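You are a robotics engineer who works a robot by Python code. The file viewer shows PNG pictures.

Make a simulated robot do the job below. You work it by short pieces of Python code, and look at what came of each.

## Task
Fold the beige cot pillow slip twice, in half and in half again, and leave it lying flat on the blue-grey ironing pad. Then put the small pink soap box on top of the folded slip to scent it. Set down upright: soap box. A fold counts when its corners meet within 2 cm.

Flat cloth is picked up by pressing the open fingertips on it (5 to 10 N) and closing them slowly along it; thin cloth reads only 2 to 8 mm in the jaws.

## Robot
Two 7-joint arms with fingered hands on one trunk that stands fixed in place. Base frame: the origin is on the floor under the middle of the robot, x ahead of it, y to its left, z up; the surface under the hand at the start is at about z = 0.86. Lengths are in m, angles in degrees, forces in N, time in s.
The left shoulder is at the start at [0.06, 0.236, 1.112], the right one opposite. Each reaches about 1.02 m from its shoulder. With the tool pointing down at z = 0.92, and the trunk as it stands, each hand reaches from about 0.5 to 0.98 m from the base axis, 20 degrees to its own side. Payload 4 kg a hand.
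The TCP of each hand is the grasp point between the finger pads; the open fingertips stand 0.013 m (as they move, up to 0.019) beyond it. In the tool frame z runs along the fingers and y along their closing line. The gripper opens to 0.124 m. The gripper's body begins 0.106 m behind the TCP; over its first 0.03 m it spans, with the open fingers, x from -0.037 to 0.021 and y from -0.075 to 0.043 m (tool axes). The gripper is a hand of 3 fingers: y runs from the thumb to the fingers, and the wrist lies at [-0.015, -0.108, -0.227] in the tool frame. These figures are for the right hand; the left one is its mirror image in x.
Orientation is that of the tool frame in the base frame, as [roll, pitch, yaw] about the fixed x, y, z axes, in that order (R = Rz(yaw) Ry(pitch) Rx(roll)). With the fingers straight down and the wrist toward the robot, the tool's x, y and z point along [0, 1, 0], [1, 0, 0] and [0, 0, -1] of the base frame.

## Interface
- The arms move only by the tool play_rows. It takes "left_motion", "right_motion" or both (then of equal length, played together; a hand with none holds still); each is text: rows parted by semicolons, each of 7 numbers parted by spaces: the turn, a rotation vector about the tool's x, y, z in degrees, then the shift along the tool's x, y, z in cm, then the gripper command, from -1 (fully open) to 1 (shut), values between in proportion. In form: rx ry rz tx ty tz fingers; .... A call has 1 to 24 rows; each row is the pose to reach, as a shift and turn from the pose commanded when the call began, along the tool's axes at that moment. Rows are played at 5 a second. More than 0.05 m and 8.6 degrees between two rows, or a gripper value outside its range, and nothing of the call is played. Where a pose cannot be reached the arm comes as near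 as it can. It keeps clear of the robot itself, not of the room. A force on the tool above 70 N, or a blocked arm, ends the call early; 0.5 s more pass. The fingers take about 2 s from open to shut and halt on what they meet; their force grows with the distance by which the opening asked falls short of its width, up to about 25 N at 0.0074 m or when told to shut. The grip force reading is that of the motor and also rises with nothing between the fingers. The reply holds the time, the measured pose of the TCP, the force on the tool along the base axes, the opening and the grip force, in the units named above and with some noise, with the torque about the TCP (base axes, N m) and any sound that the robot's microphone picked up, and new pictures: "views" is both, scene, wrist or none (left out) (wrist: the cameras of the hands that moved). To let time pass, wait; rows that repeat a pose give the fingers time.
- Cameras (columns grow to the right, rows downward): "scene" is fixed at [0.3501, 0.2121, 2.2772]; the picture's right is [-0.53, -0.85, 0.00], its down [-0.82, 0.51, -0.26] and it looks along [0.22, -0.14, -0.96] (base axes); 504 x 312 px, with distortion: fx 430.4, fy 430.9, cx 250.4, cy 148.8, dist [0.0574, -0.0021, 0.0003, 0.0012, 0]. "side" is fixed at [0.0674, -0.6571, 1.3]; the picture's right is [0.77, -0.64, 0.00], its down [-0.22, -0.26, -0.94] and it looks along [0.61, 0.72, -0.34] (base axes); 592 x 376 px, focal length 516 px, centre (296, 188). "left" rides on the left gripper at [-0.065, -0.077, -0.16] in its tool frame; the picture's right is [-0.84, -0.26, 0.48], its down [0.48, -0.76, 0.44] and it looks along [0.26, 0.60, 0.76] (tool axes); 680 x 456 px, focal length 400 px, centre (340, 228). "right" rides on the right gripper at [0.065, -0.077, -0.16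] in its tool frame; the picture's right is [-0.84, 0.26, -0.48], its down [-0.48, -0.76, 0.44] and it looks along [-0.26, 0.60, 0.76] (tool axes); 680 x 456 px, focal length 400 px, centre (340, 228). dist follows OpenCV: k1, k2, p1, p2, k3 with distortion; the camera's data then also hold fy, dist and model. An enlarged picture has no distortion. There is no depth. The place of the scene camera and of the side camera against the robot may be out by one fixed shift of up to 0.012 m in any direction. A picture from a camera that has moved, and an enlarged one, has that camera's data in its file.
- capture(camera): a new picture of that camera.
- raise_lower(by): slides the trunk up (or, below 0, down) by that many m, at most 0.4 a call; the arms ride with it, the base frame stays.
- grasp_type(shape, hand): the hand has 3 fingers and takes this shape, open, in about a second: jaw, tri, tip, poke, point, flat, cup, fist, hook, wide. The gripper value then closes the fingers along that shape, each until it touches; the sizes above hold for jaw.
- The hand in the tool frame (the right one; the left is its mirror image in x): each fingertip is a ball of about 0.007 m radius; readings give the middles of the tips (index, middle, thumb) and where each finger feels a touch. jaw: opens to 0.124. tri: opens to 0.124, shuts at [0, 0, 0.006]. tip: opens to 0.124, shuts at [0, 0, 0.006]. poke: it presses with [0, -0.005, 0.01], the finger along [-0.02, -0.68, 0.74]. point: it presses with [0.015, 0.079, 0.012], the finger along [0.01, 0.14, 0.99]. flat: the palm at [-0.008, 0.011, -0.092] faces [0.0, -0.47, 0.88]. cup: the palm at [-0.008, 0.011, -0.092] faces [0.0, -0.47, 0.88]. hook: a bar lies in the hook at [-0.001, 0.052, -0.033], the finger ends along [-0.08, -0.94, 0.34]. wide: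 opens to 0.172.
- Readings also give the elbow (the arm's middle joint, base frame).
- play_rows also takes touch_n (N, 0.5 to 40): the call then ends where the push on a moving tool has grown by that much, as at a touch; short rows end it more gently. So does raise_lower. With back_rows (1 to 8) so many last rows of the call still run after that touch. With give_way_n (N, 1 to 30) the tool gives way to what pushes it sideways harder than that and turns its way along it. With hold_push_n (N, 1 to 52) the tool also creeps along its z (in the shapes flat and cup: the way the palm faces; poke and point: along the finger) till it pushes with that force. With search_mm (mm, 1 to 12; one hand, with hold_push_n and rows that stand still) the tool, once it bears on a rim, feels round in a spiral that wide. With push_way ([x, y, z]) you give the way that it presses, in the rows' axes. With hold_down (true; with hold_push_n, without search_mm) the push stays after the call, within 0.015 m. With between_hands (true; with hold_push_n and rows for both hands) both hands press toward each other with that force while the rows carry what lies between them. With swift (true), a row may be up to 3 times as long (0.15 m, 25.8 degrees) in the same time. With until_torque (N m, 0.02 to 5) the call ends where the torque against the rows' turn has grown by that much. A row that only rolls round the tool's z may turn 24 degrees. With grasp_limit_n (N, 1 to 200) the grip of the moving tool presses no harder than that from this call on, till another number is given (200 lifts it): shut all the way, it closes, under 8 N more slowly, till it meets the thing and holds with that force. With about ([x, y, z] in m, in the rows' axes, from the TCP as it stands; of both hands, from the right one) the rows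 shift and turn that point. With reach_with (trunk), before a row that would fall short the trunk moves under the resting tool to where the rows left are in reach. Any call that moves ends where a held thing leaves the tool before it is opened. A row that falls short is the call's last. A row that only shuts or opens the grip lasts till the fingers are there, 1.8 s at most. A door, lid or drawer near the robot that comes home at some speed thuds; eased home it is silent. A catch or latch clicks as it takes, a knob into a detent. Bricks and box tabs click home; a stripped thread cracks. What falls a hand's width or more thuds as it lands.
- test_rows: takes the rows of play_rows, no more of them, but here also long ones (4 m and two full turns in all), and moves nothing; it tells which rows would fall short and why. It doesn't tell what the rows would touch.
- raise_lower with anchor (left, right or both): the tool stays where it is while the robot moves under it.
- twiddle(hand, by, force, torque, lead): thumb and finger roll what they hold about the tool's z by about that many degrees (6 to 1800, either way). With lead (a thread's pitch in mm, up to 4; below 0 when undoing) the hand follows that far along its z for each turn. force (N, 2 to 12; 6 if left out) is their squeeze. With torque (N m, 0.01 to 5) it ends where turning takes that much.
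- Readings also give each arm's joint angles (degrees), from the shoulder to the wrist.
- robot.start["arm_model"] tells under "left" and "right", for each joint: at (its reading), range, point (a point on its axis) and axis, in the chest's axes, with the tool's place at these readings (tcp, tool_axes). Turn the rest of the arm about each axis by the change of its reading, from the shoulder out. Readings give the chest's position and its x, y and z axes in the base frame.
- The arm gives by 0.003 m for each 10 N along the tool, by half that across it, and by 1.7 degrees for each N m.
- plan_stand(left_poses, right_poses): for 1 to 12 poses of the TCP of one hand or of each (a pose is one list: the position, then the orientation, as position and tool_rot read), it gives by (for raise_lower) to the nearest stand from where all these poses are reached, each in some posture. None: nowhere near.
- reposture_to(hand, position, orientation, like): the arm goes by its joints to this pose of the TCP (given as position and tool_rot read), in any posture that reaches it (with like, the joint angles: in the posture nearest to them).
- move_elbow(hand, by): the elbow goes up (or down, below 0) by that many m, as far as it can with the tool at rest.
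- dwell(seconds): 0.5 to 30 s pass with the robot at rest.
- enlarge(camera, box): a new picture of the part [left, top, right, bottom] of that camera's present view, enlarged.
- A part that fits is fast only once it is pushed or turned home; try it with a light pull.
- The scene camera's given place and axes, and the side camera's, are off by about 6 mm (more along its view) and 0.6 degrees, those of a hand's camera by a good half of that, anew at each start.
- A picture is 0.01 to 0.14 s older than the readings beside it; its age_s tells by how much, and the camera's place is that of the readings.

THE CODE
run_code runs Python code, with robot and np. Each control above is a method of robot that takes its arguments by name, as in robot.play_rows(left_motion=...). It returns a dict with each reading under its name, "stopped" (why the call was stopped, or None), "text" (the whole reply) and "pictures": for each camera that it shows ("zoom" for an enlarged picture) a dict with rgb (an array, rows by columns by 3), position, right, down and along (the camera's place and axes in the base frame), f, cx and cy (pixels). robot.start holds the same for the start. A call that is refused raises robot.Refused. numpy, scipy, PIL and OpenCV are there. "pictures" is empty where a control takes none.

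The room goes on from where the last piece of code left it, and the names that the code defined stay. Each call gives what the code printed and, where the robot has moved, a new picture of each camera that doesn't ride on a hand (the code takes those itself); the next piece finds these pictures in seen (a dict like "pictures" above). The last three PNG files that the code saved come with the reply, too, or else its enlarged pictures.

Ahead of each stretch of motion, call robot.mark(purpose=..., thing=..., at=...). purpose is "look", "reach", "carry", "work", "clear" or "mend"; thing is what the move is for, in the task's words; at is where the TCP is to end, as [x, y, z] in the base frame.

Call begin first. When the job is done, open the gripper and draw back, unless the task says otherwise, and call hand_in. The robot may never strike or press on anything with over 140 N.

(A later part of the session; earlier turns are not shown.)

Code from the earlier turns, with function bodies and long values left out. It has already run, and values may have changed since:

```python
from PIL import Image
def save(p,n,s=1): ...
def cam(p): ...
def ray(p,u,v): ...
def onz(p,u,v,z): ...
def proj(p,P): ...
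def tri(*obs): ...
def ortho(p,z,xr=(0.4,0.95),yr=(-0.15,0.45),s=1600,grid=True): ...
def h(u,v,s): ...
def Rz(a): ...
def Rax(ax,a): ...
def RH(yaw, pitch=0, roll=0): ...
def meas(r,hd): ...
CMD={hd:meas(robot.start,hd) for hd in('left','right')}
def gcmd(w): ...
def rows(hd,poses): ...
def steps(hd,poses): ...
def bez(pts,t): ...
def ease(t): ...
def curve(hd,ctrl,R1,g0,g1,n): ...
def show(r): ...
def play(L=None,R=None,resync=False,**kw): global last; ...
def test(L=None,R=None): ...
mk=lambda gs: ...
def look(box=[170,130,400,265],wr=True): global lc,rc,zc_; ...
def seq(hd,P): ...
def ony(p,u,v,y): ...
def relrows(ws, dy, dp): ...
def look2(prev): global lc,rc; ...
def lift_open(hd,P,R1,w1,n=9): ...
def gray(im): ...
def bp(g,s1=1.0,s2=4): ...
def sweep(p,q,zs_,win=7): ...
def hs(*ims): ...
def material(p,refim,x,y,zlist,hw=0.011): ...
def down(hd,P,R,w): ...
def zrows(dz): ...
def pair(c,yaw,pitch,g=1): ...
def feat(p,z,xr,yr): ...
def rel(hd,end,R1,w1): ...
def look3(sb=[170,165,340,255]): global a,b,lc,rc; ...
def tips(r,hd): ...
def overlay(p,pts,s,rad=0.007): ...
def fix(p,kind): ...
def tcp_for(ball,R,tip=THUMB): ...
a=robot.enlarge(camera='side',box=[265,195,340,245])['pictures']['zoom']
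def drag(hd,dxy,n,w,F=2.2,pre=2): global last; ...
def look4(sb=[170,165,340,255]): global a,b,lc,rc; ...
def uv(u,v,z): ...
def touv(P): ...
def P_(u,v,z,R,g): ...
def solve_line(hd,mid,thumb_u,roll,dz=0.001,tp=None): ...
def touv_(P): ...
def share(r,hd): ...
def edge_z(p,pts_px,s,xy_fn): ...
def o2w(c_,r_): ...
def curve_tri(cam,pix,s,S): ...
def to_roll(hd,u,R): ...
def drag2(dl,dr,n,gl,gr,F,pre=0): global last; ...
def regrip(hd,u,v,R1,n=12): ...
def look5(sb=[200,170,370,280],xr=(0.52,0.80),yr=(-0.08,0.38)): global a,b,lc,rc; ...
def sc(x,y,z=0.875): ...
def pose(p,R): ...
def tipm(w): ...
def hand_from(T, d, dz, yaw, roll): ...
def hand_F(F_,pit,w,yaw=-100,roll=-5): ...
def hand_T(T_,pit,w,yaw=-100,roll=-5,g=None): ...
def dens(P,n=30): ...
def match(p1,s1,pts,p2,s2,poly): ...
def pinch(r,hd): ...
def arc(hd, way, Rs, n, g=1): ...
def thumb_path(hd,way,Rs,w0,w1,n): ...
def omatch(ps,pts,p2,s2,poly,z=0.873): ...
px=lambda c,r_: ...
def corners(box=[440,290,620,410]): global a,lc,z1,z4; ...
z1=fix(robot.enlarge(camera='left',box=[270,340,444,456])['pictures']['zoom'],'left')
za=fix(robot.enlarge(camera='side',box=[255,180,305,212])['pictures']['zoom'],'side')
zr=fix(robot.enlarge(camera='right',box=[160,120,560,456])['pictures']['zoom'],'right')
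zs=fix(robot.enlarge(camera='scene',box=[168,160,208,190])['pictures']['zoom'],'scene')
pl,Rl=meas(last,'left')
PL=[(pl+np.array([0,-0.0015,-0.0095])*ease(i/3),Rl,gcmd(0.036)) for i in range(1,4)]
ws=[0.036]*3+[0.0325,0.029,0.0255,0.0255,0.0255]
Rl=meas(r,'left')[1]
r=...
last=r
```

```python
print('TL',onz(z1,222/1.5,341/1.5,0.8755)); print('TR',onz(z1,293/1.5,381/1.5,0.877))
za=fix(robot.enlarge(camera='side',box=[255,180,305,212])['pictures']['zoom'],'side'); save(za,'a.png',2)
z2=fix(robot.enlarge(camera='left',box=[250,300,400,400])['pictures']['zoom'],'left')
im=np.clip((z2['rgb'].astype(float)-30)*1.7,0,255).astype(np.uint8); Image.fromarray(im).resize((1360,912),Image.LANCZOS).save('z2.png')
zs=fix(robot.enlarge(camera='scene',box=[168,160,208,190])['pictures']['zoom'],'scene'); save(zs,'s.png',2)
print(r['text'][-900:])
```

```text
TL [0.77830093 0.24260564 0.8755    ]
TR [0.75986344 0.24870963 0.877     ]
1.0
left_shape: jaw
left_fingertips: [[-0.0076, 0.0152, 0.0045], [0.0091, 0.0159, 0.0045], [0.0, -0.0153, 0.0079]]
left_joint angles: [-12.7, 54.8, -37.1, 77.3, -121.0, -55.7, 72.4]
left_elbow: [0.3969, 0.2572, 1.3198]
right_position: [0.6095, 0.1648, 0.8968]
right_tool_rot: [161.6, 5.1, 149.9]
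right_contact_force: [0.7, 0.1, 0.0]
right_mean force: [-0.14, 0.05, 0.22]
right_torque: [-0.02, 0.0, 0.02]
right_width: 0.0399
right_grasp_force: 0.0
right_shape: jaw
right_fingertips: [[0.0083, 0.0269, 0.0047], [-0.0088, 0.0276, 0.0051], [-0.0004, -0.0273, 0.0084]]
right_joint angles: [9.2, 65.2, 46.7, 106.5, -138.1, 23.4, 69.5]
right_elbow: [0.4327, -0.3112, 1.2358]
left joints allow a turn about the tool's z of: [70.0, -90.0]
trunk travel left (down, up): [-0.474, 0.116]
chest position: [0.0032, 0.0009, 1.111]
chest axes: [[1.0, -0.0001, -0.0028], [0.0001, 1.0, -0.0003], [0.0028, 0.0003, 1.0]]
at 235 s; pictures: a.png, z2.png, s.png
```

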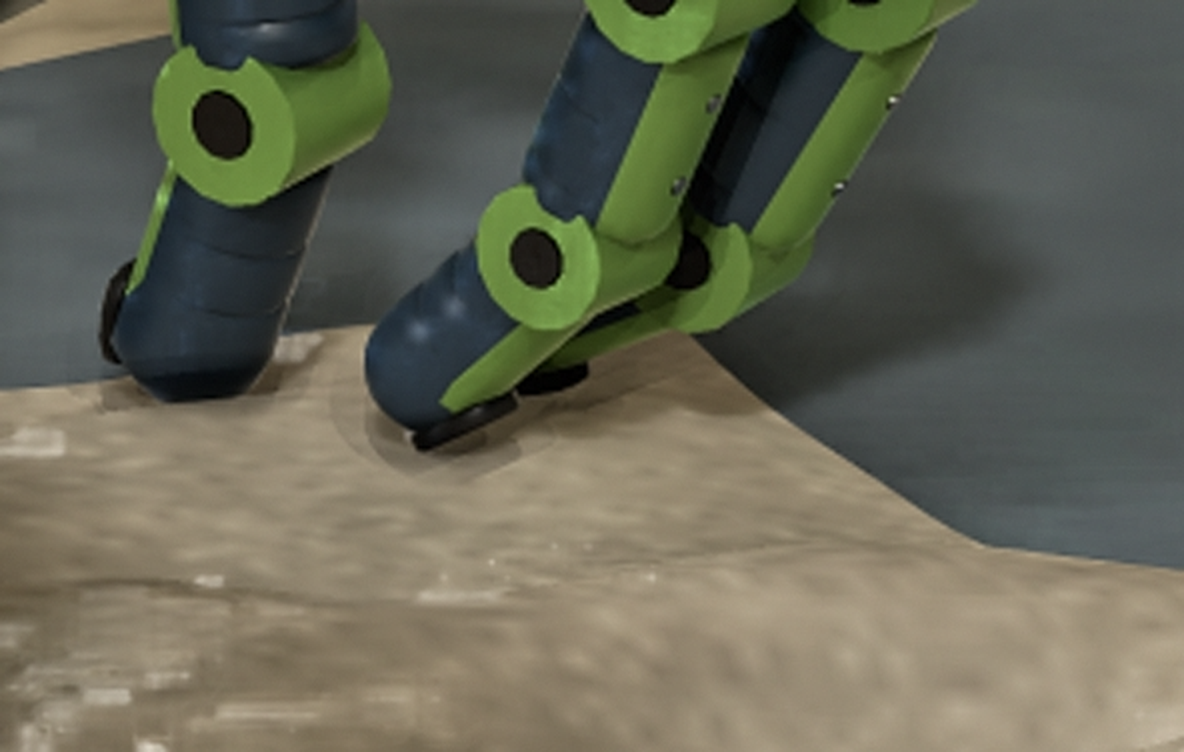

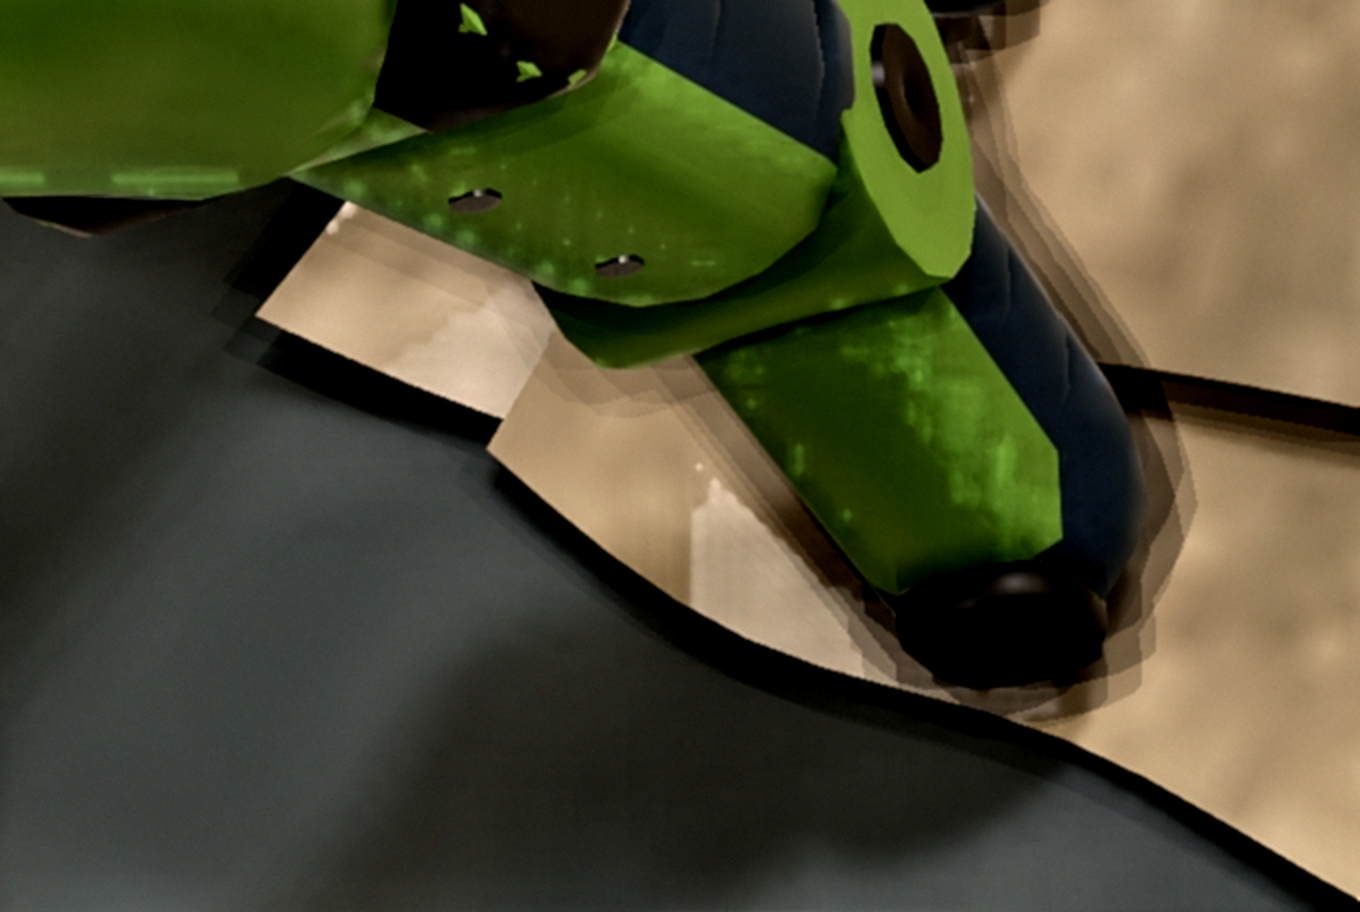

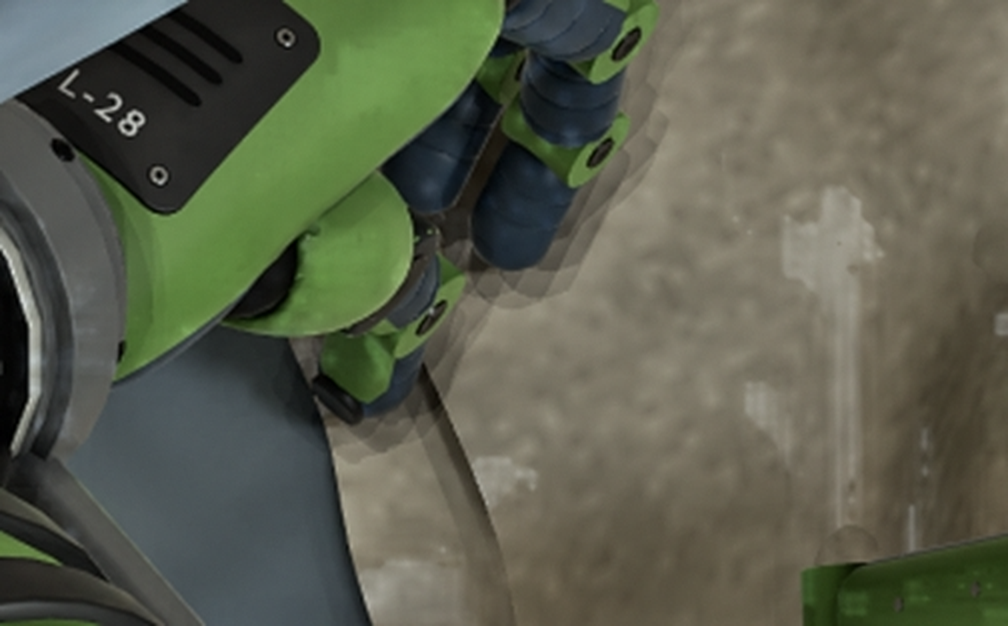

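```python
zr=fix(robot.enlarge(camera='right',box=[160,120,560,456])['pictures']['zoom'],'right'); save(zr,'zr.png',2)
zl=fix(robot.enlarge(camera='left',box=[380,130,680,456])['pictures']['zoom'],'left'); save(zl,'zl.png',2)
za2=fix(robot.enlarge(camera='side',box=[205,188,265,232])['pictures']['zoom'],'side'); save(za2,'a.png',2)
print('BR',onz(za,690/2,335/2,0.8765))
```

```text
BR [0.77049126 0.22500767 0.8765    ]
at 235 s; pictures: zr.png, zl.png, a.png
```

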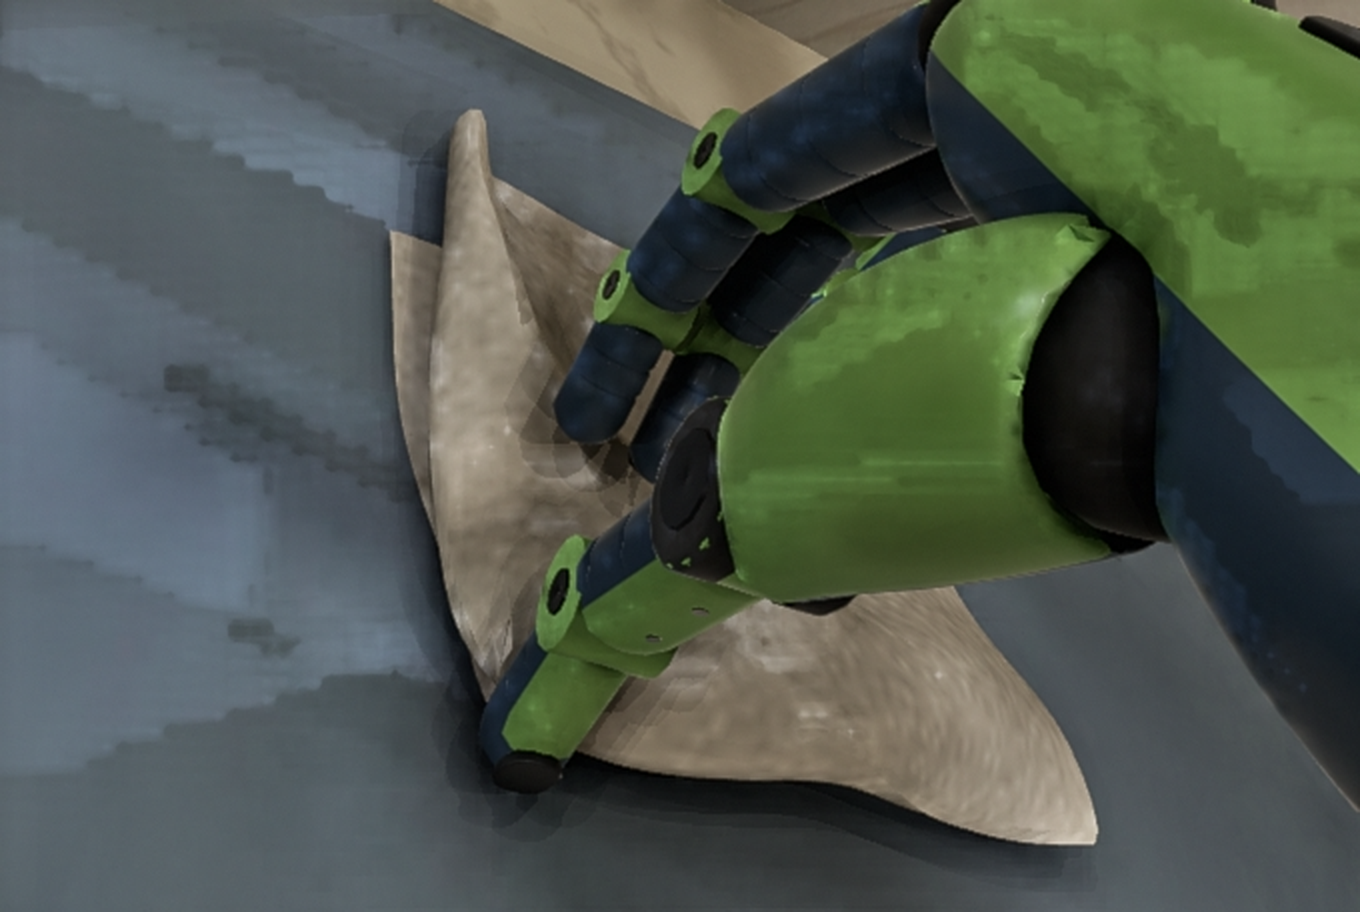

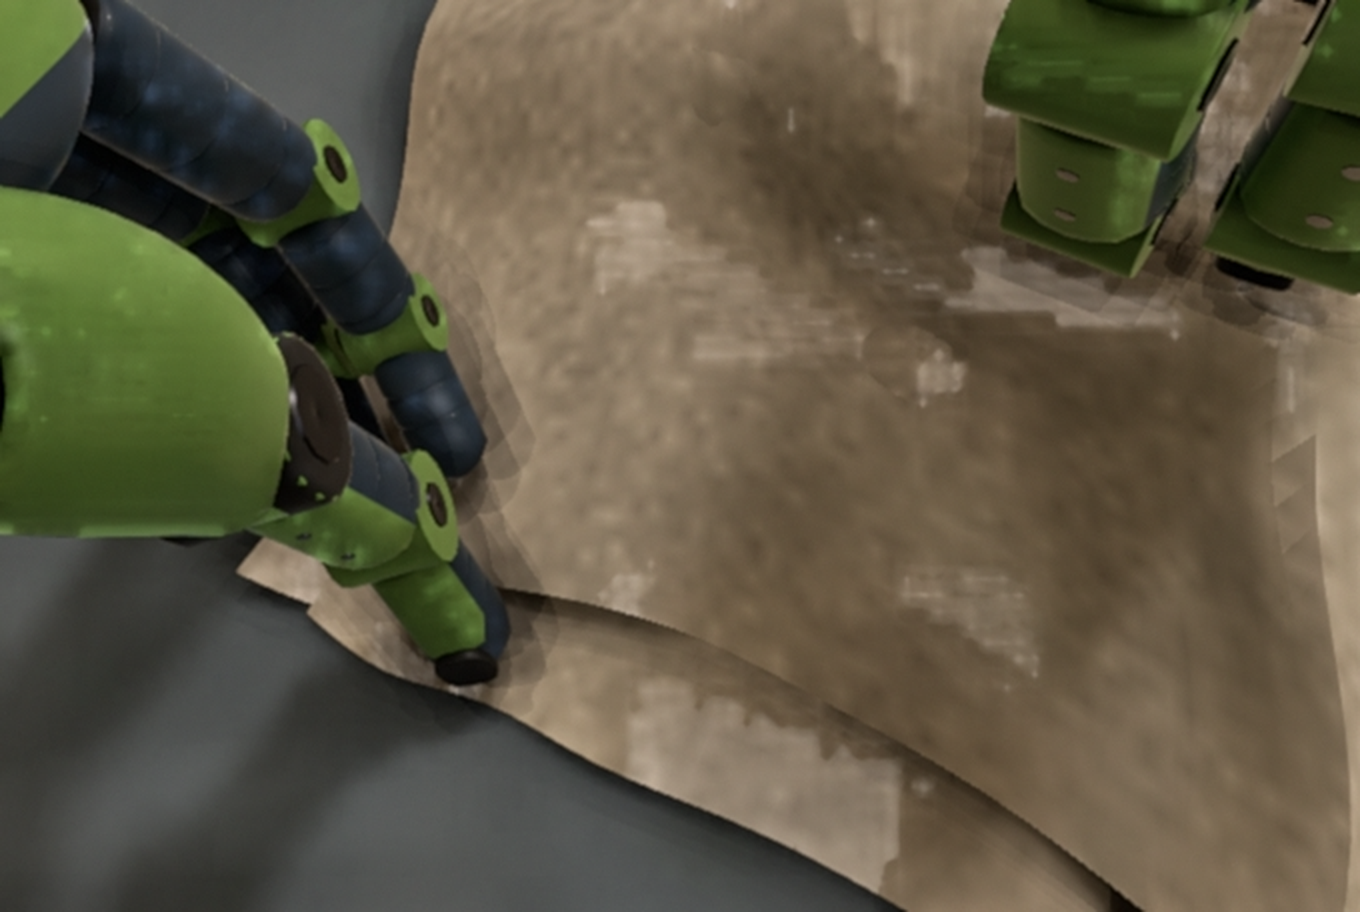

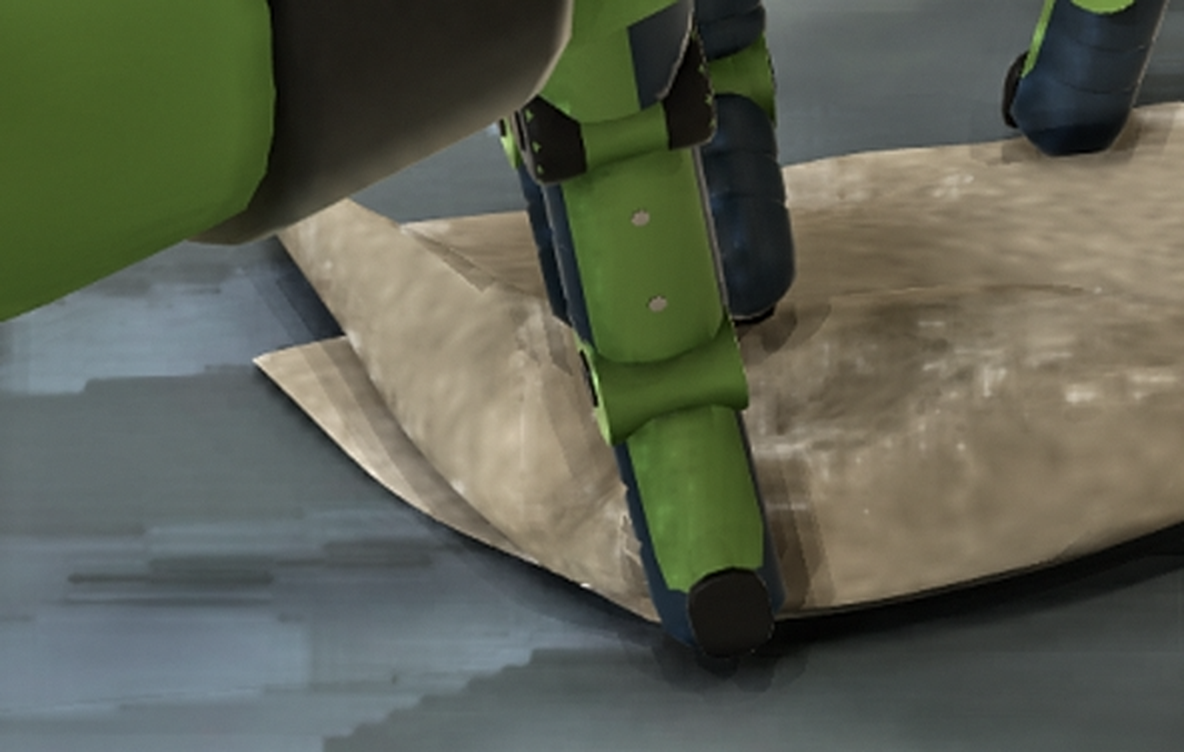

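```python
print('kink',tri((zl,1315/2,435/2),(za2,485/2,290/2),(zr,525/2,322/2)))
print('CL',tri((za2,252/2,360/2),(zr,390/2,231/2)))
for z in (0.885,0.89,0.895): print('CR',onz(zr,475/2,110/2,z), 'edge',onz(zl,1350/2,800/2,z), onz(zl,1335/2,650/2,z))
print(robot.start['arm_model']['right'])
```

```text
kink (array([0.61442049, 0.21922438, 0.89076315]), [0.0012, 0.0004, 0.0013])
CL (array([0.6002168 , 0.25457822, 0.87404327]), [0.0011, 0.0011])
CR [0.62608566 0.29384446 0.885     ] edge [0.61693967 0.25801055 0.885     ] [0.61598249 0.24215391 0.885     ]
CR [0.62063057 0.28647831 0.89      ] edge [0.6177988  0.25856756 0.89      ] [0.61687056 0.24319037 0.89      ]
CR [0.61517549 0.27911215 0.895     ] edge [0.61865793 0.25912456 0.895     ] [0.61775863 0.24422684 0.895     ]
{'at': [-18.83, 18.04, -7.14, 97.9, -38.58, 35.75, 32.09], 'range': [[-129.0, 129.0], [-84.0, 118.0], [-147.0, 147.0], [2.0, 147.0], [-164.0, 164.0], [-115.0, 115.0], [-172.0, 172.0]], 'point': [[0.0586, -0.1768, -0.1613], [0.0583, -0.2358, 0.0003], [0.0931, -0.2635, 0.111], [0.211, -0.3172, 0.3605], [0.3325, -0.2878, 0.3539], [0.5559, -0.2095, 0.2659], [0.5981, -0.2095, 0.2101]], 'axis': [[0.0014, 0.3431, -0.9393], [-0.3232, 0.889, 0.3243], [0.2917, -0.2324, 0.9279], [-0.2089, 0.9312, 0.2989], [0.8845, 0.3102, -0.3484], [-0.4234, 0.8474, -0.3203], [0.6034, 0.0001, -0.7974]], 'slides': [False, False, False, False, False, False, False], 'tcp': [0.6639, -0.1943, 0.0394], 'tool_axes': [[0.0003, 1.0, 0.0003], [1.0, -0.0003, 0.002], [0.002, 0.0003, -1.0]]}
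at 235 s; pictures: none, as the robot has not moved
```

```python
CMD['left']=meas(last,'left'); CMD['right']=meas(last,'right')
RL2=RH(-90,18,-4); RR2=RH(82,18,-6)
PL=thumb_path('left',[(0.7255,0.251,0.893),(0.721,0.252,0.893),(0.7185,0.252,0.8865)],[RH(-66,4,-2),RH(-82,14,-4),RL2],0.0168,0.03,10)
PR=thumb_path('right',[(0.598,0.148,0.908),(0.616,0.20,0.92),(0.631,0.245,0.906)],[RH(62,18,-5),RH(74,18,-6),RR2],0.04,0.025,10)
test(L=PL,R=PR)
```

```text
L steps [4.000e-03 6.885e+00]
R steps [0.022 4.479]
every row is in reach
left fingertips at the last pose, as now bent (base frame): [[0.711, 0.216, 0.9], [0.728, 0.215, 0.9], [0.718, 0.244, 0.888]]
right fingertips at the last pose, as now bent (base frame): [[0.627, 0.292, 0.922], [0.644, 0.29, 0.924], [0.629, 0.24, 0.903]]
at 235 s; pictures: scene, side
```

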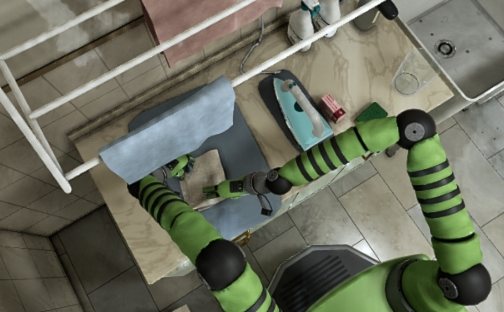

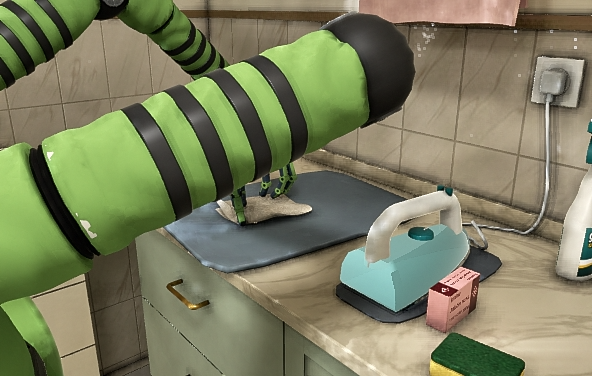

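```python
robot.mark(purpose='reach',thing='beige cot pillow slip',at=[0.633,0.262,0.92])
PL=[(p,R,min(g,gcmd(0.0255))) for p,R,g in PL]
r=play(L=PL,R=PR)
print(tips(r,'left').round(4),tips(r,'right').round(4))
corners([200,250,560,456])
```

```text
t 235.9 stopped stopped in row 4 (left hand): the held thing left the tool; the commanded pose is now the measured one
left position=[0.7336, 0.2352, 0.8926] tool_rot=[178.9, 2.2, 26.8] contact_force=[0.2, 1.0, 0.3] torque=[-0.01, -0.01, 0.0] width=0.0264 grasp_force=0.0 elbow=[0.3994, 0.2604, 1.3239] joint angles=[-12.2, 54.4, -36.6, 77.1, -120.8, -56.8, 71.4] fingertips=[[-0.0077, 0.0193, 0.0053], [0.0086, 0.02, 0.0042], [0.0011, -0.021, 0.0081]]
right position=[0.6033, 0.1583, 0.9058] tool_rot=[162.1, 5.1, 150.3] contact_force=[0.2, -0.1, 0.4] torque=[-0.02, -0.01, -0.02] width=0.0329 grasp_force=3.1 elbow=[0.4286, -0.3178, 1.2488] joint angles=[9.1, 62.9, 46.3, 107.7, -136.2, 22.3, 69.1] fingertips=[[0.0074, 0.023, 0.0052], [-0.0094, 0.0248, 0.0055], [0.0003, -0.0226, 0.0077]]
{"left joints allow a turn about the tool's z of": [70.0, -100.0], "right joints allow a turn about the tool's z of": [150.0, -210.0], 'stopped in row 4 (left hand)': 'the held thing left the tool; the commanded pose is now the measured one'}
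[[0.7353 0.2143 0.888 ]
 [0.7502 0.2211 0.8885]
 [0.7249 0.2542 0.8841]] [[0.6084 0.1824 0.9073]
 [0.6238 0.1757 0.909 ]
 [0.5947 0.1412 0.8916]]
at 236 s; pictures: scene, side, z1.png, a.png, z4.png
```

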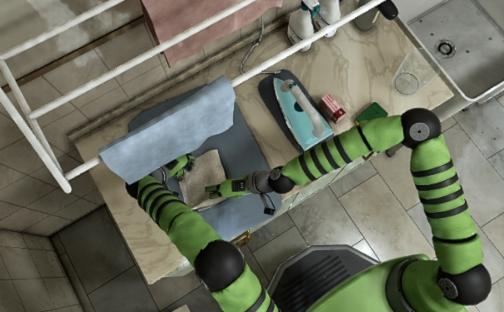

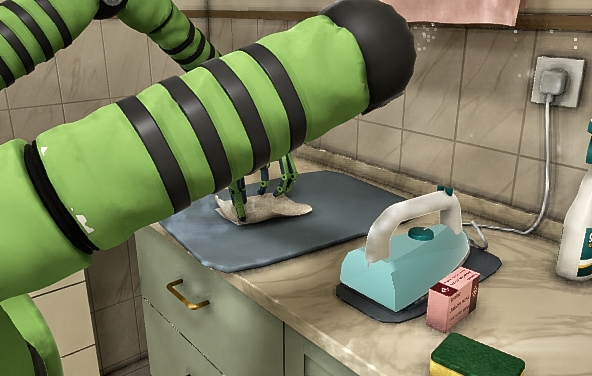

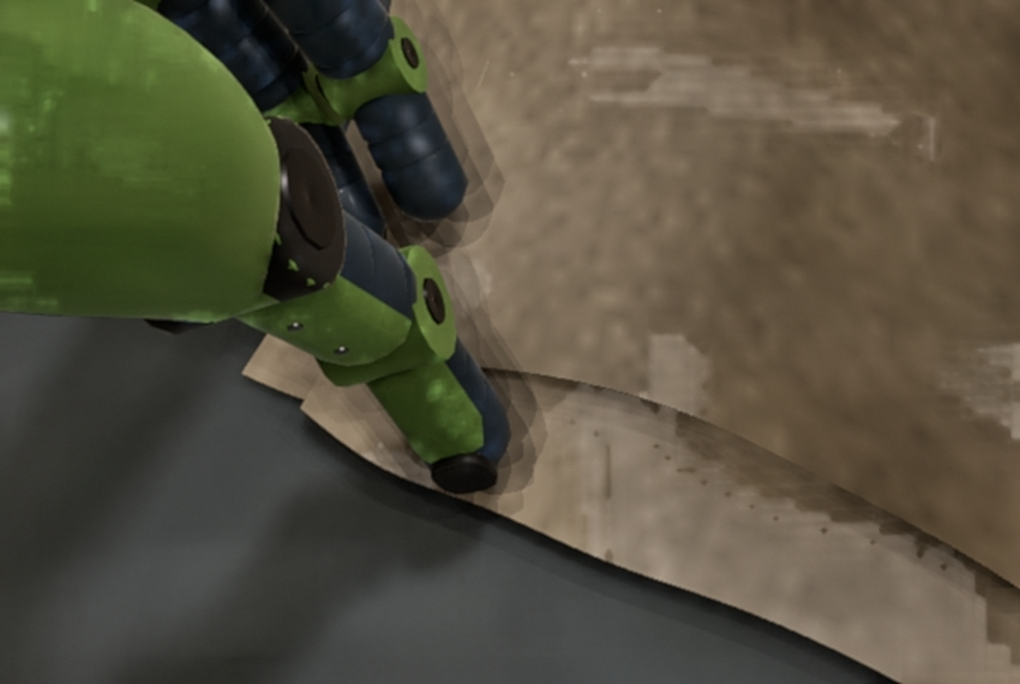

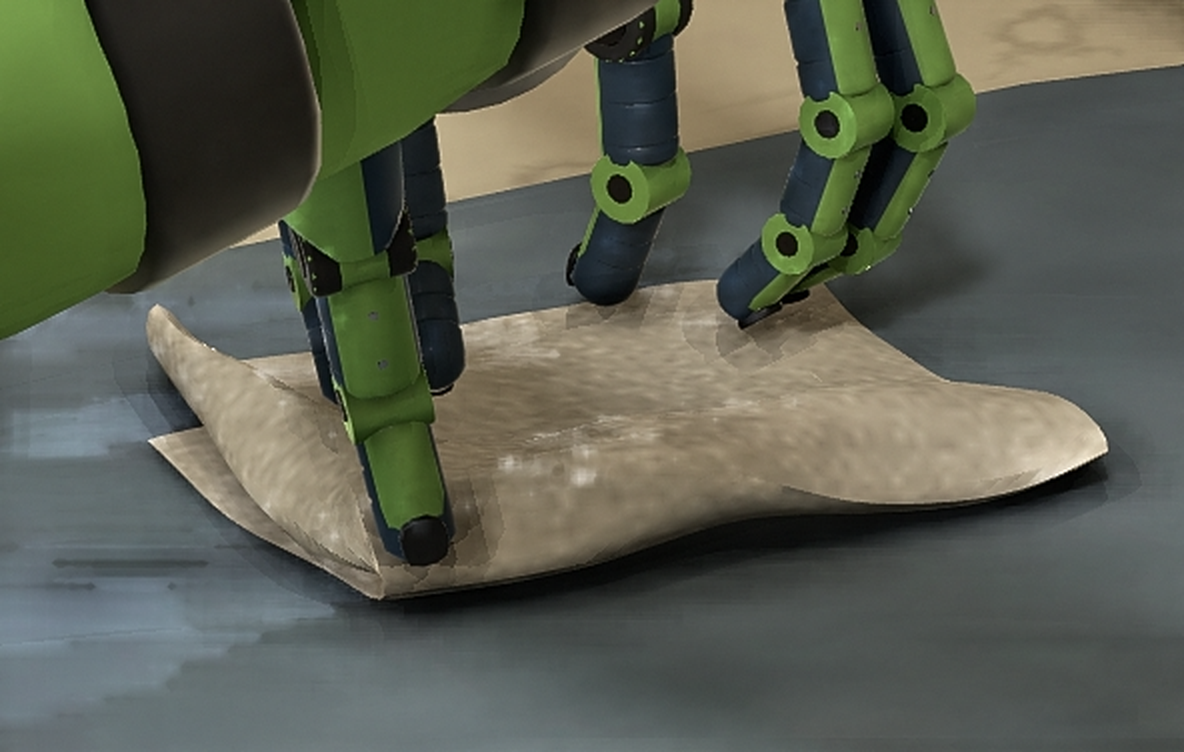

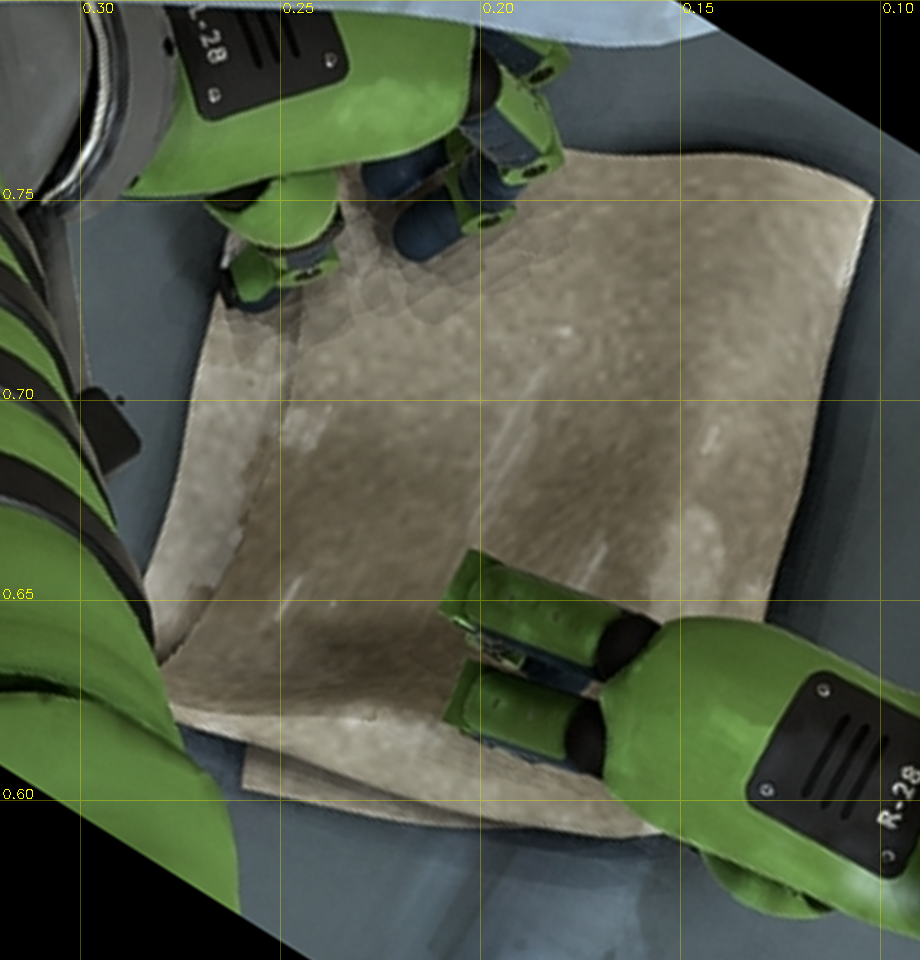

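```python
CMD['left']=meas(last,'left'); CMD['right']=meas(last,'right')
PL=thumb_path('left',[(0.722,0.254,0.893),(0.7185,0.254,0.8875)],[RH(-77,10,-3),RL2],0.0264,0.03,9)
PR=thumb_path('right',[(0.597,0.150,0.910),(0.616,0.20,0.92),(0.631,0.245,0.906)],[RH(62,18,-5),RH(74,18,-6),RR2],0.033,0.025,9)
print(steps('left',PL),steps('right',PR))
r=play(L=PL,R=PR)
print(tips(r,'left').round(4),tips(r,'right').round(4))
corners([200,250,560,456])
```

```text
[3.000e-03 4.325e+00] [0.023 5.005]
t 238.9 stopped None
left position=[0.7216, 0.2338, 0.9014] tool_rot=[162.1, 4.2, 0.4] contact_force=[-0.8, 1.0, 0.7] torque=[-0.03, 0.01, -0.03] width=0.0309 grasp_force=0.1 elbow=[0.4227, 0.3104, 1.2549] joint angles=[0.8, 61.1, -27.7, 59.8, -123.7, -85.1, 57.7] fingertips=[[-0.0078, 0.0212, 0.0053], [0.0095, 0.0221, 0.0053], [0.0003, -0.0235, 0.0083]]
right position=[0.6316, 0.2628, 0.9186] tool_rot=[162.1, 6.0, 171.9] contact_force=[-0.6, 0.6, 0.5] torque=[0.01, 0.0, 0.02] width=0.0263 grasp_force=0.1 elbow=[0.3941, -0.1478, 1.3054] joint angles=[-22.7, 61.9, 10.7, 82.1, -123.4, -19.1, 66.9] fingertips=[[0.0087, 0.0197, 0.0041], [-0.0094, 0.0195, 0.0038], [-0.0005, -0.0214, 0.0081]]
{"left joints allow a turn about the tool's z of": [40.0, -130.0], "right joints allow a turn about the tool's z of": [150.0, -80.0]}
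[[0.7141 0.2119 0.9034]
 [0.7314 0.2112 0.9024]
 [0.7207 0.2536 0.8863]] [[0.6256 0.2839 0.9198]
 [0.6434 0.281  0.9219]
 [0.6311 0.2448 0.9044]]
at 239 s; pictures: scene, side, z1.png, a.png, z4.png
```

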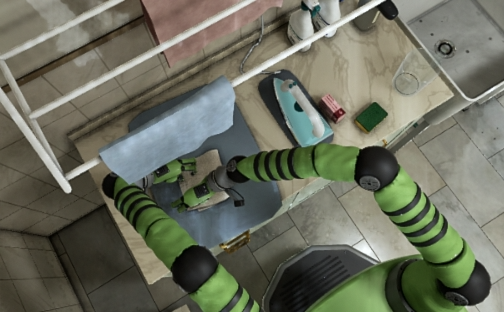

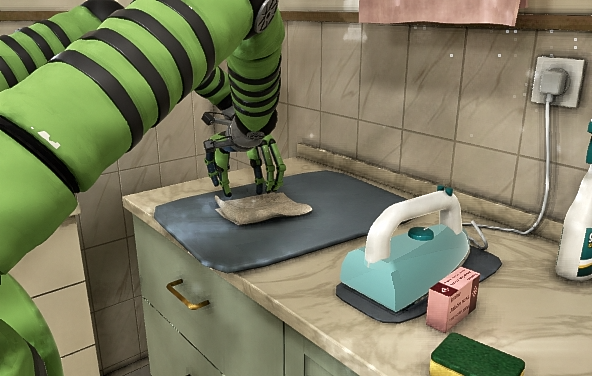

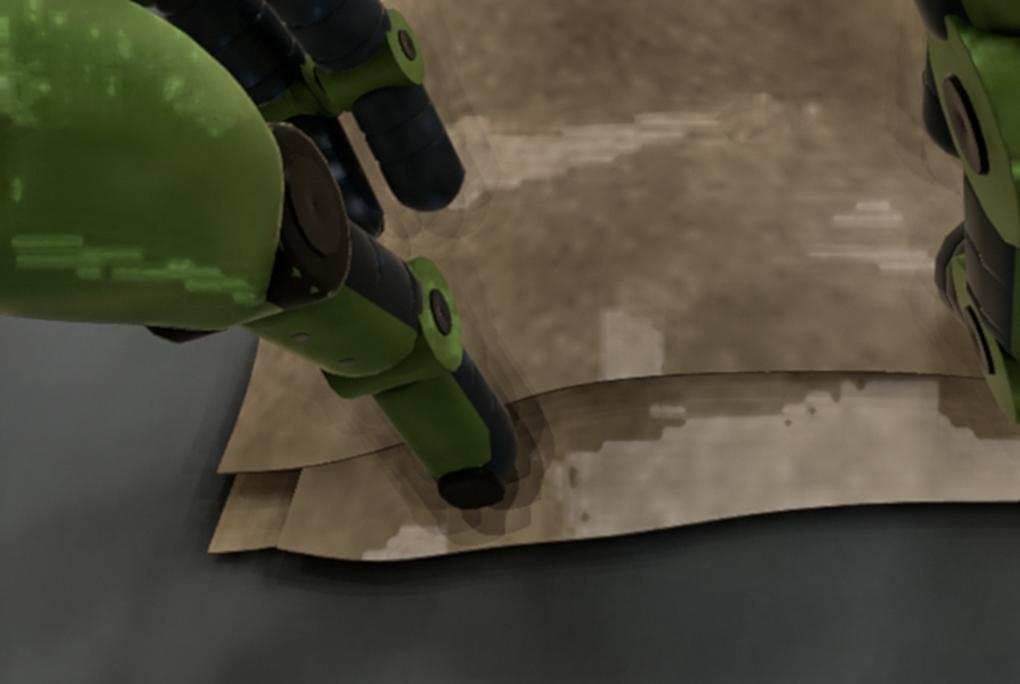

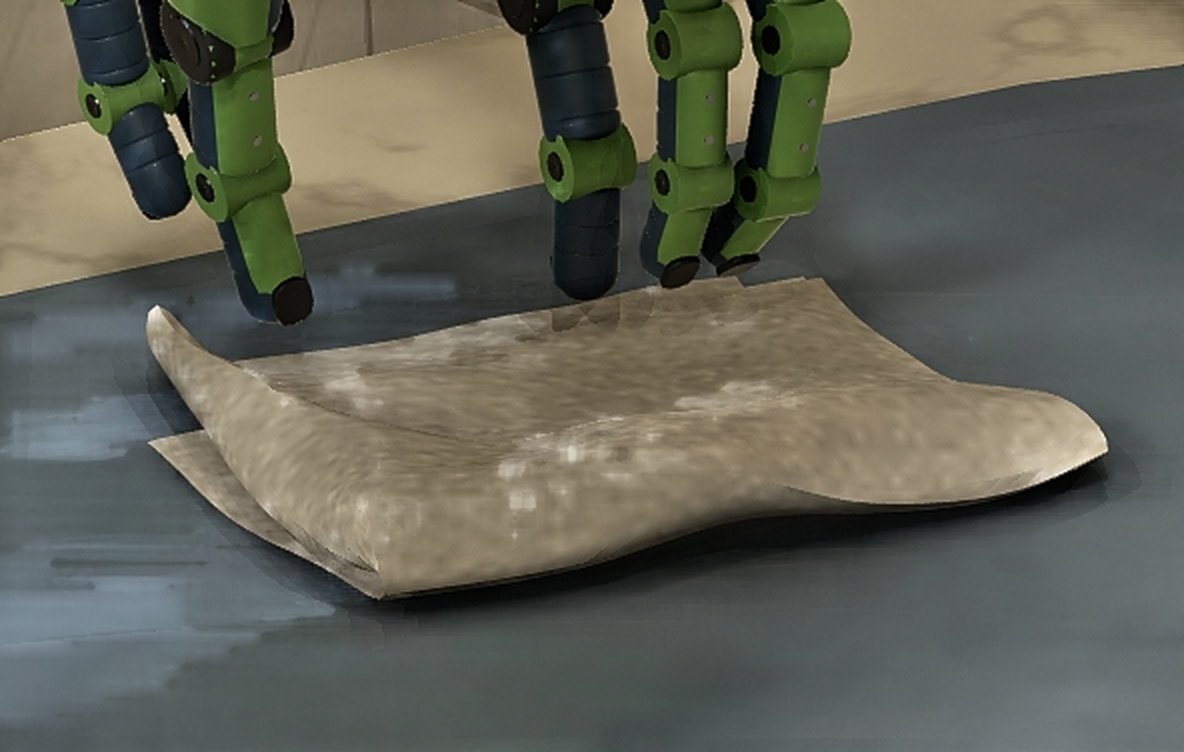

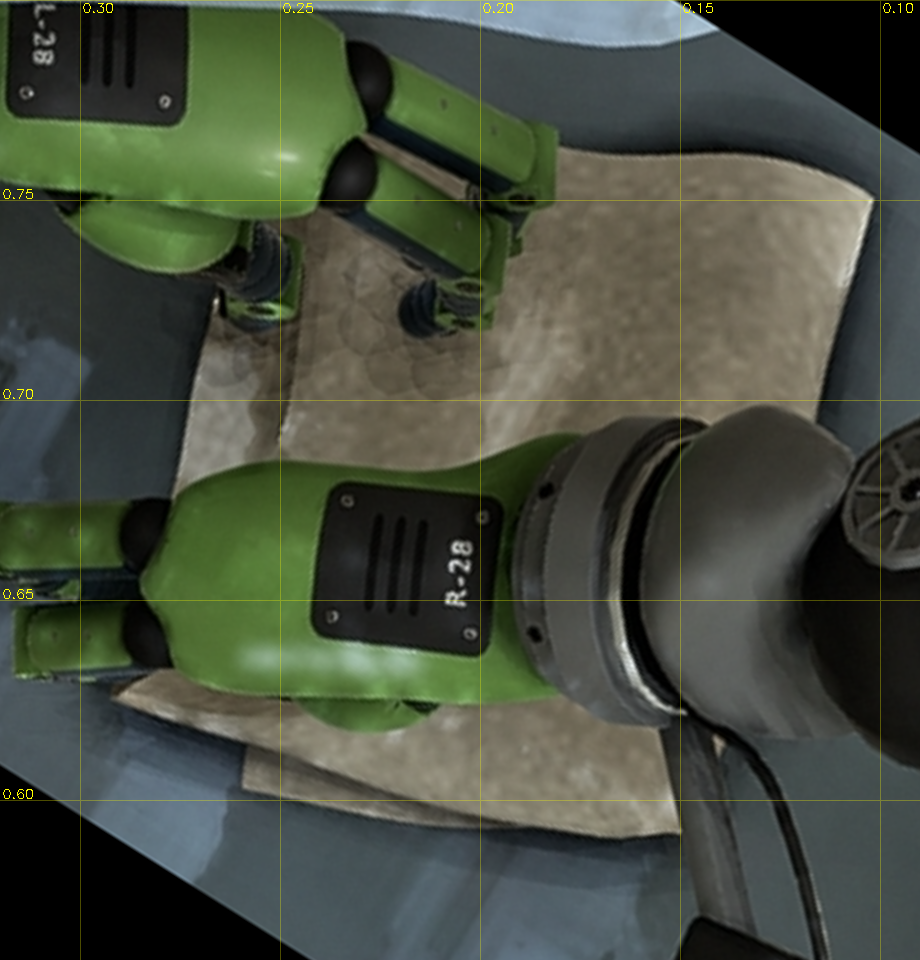

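```python
def cz(lb=[230,350,380,450],sb=[265,184,295,203]):
    global z2,za
    z2=fix(robot.enlarge(camera='left',box=lb)['pictures']['zoom'],'left')
    im=np.clip((z2['rgb'].astype(float)-30)*1.7,0,255).astype(np.uint8); Image.fromarray(im).resize((im.shape[1]*2,im.shape[0]*2),Image.LANCZOS).save('z2.png')
    za=fix(robot.enlarge(camera='side',box=sb)['pictures']['zoom'],'side'); save(za,'a.png',2)
def rep(**k):
    P={n:tri((z2,v[0]/2,v[1]/2),(za,v[2]/2,v[3]/2))[0] if len(v)==4 else onz(z2,v[0]/2,v[1]/2,v[2]) for n,v in k.items()}
    for n in P: print(n,P[n].round(4))
    N=list(P)
    for i in range(len(N)):
        for j in range(i): print(N[j],N[i],round(float(np.linalg.norm(P[N[i]]-P[N[j]])),4))
    return P
cz()
zr=fix(robot.enlarge(camera='right',box=[160,120,660,456])['pictures']['zoom'],'right'); save(zr,'zr.png',2)
```

```text
at 239 s; pictures: z2.png, a.png, zr.png
```

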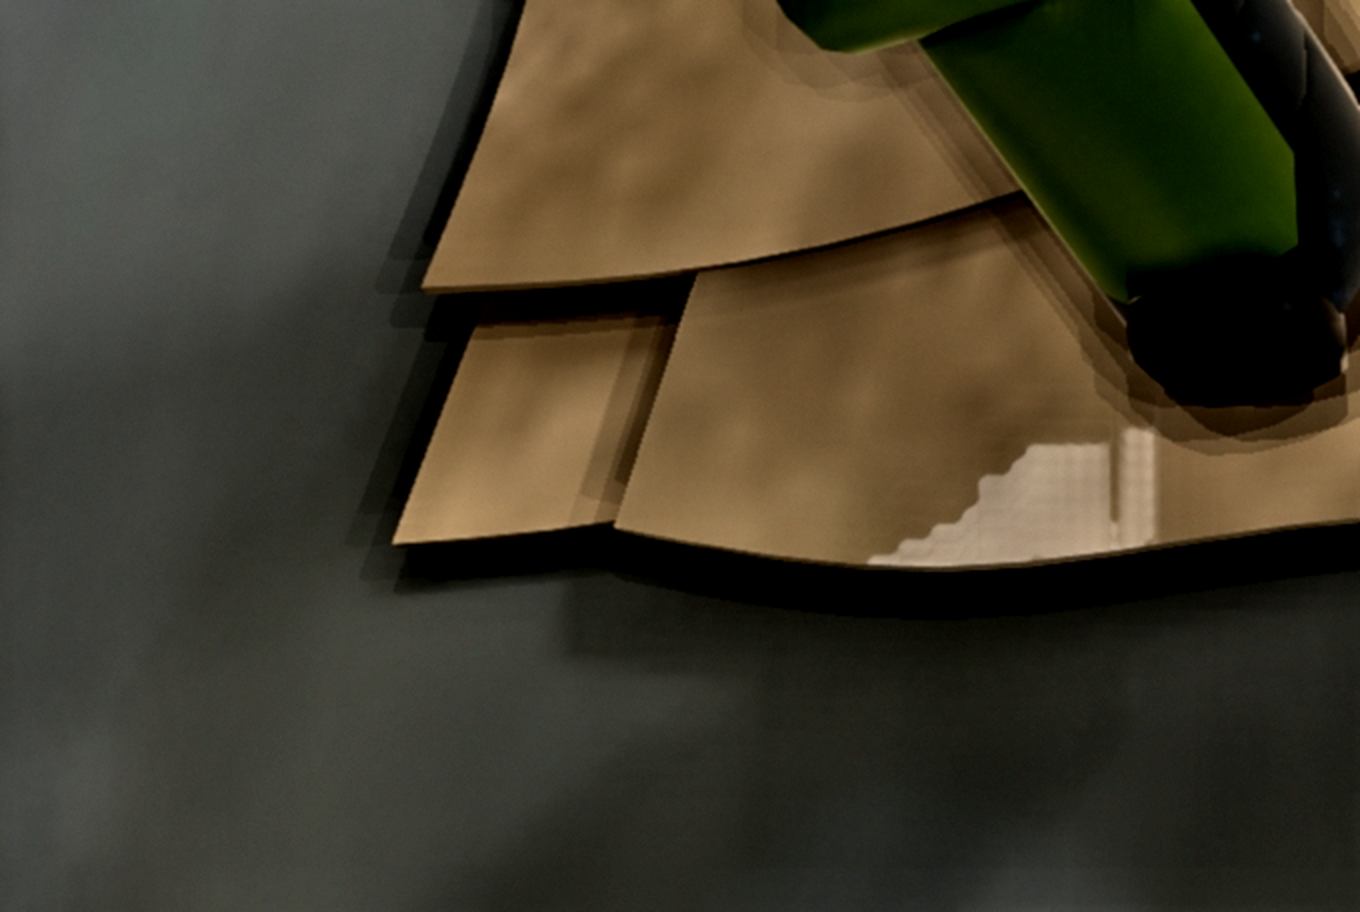

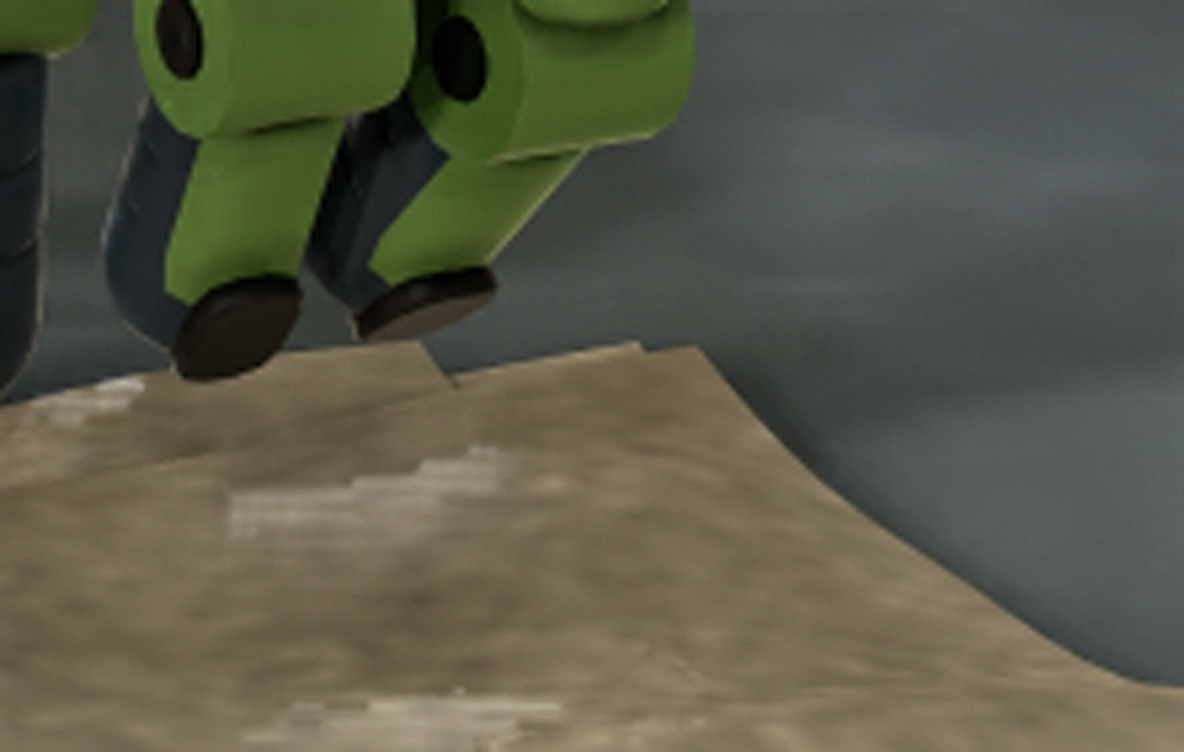

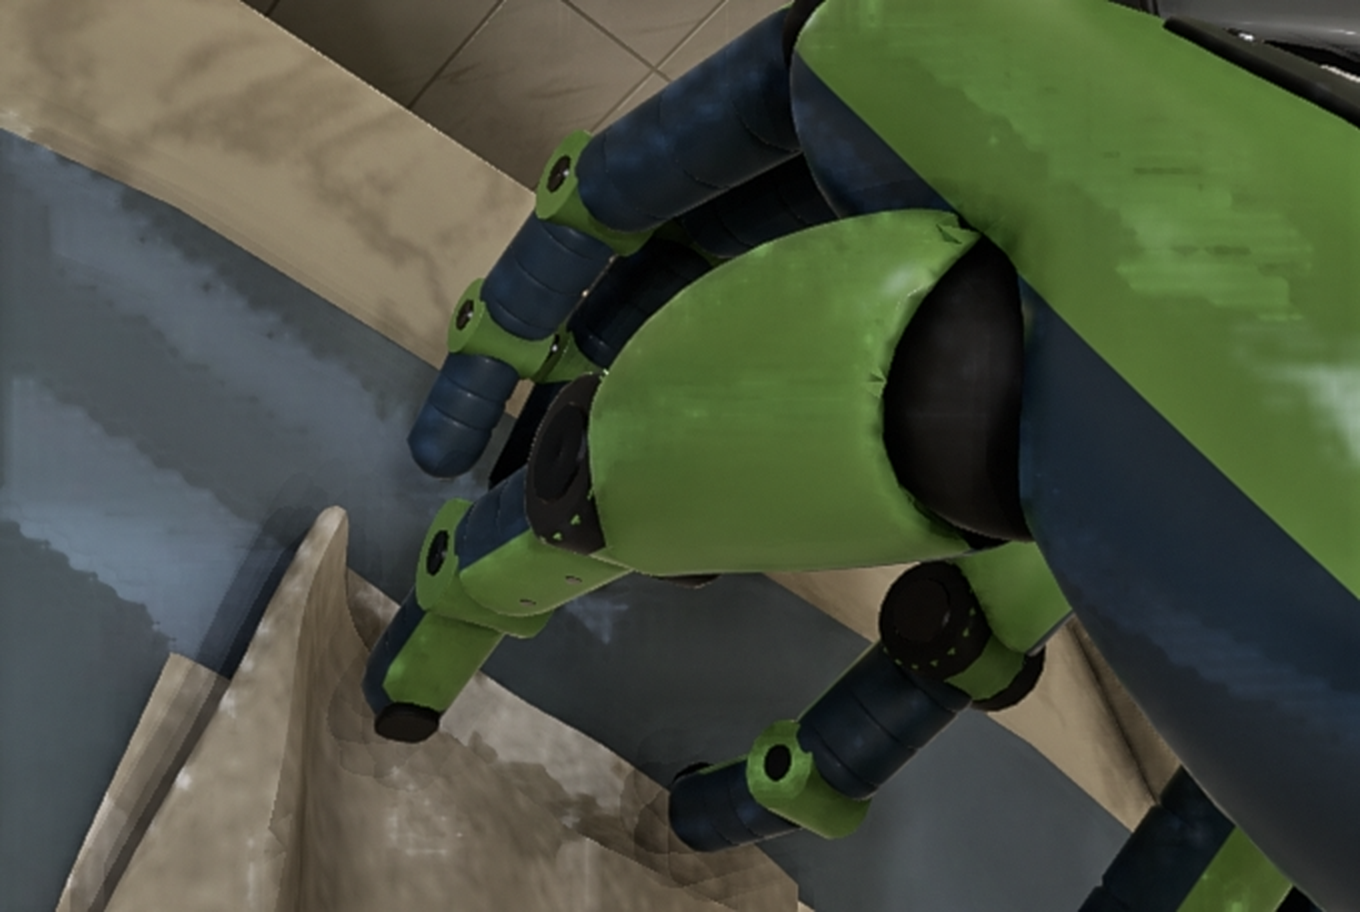

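```python
P=rep(TL=(392,543,638,341),TR=(614,527,420,341),BR=(422,288,697,346))
print('CR',tri((zr,337/2,507/2),(a,157/2,305/2)))
print('kink',tri((zr,272/2,828/2),(a,283/2,402/2)))
print('V',onz(a,383/2,598/2,0.875))
```

```text
TL [0.7789 0.2462 0.8729]
TR [0.7629 0.2519 0.8751]
BR [0.7747 0.234  0.8769]
TL TR 0.0171
TL BR 0.0136
TR BR 0.0215
CR (array([0.61839105, 0.27894773, 0.89495042]), [0.0012, 0.0012])
kink (array([0.61592899, 0.22259181, 0.88928229]), [0.0004, 0.0004])
V [0.59171989 0.14862662 0.875     ]
at 239 s; pictures: none, as the robot has not moved
```

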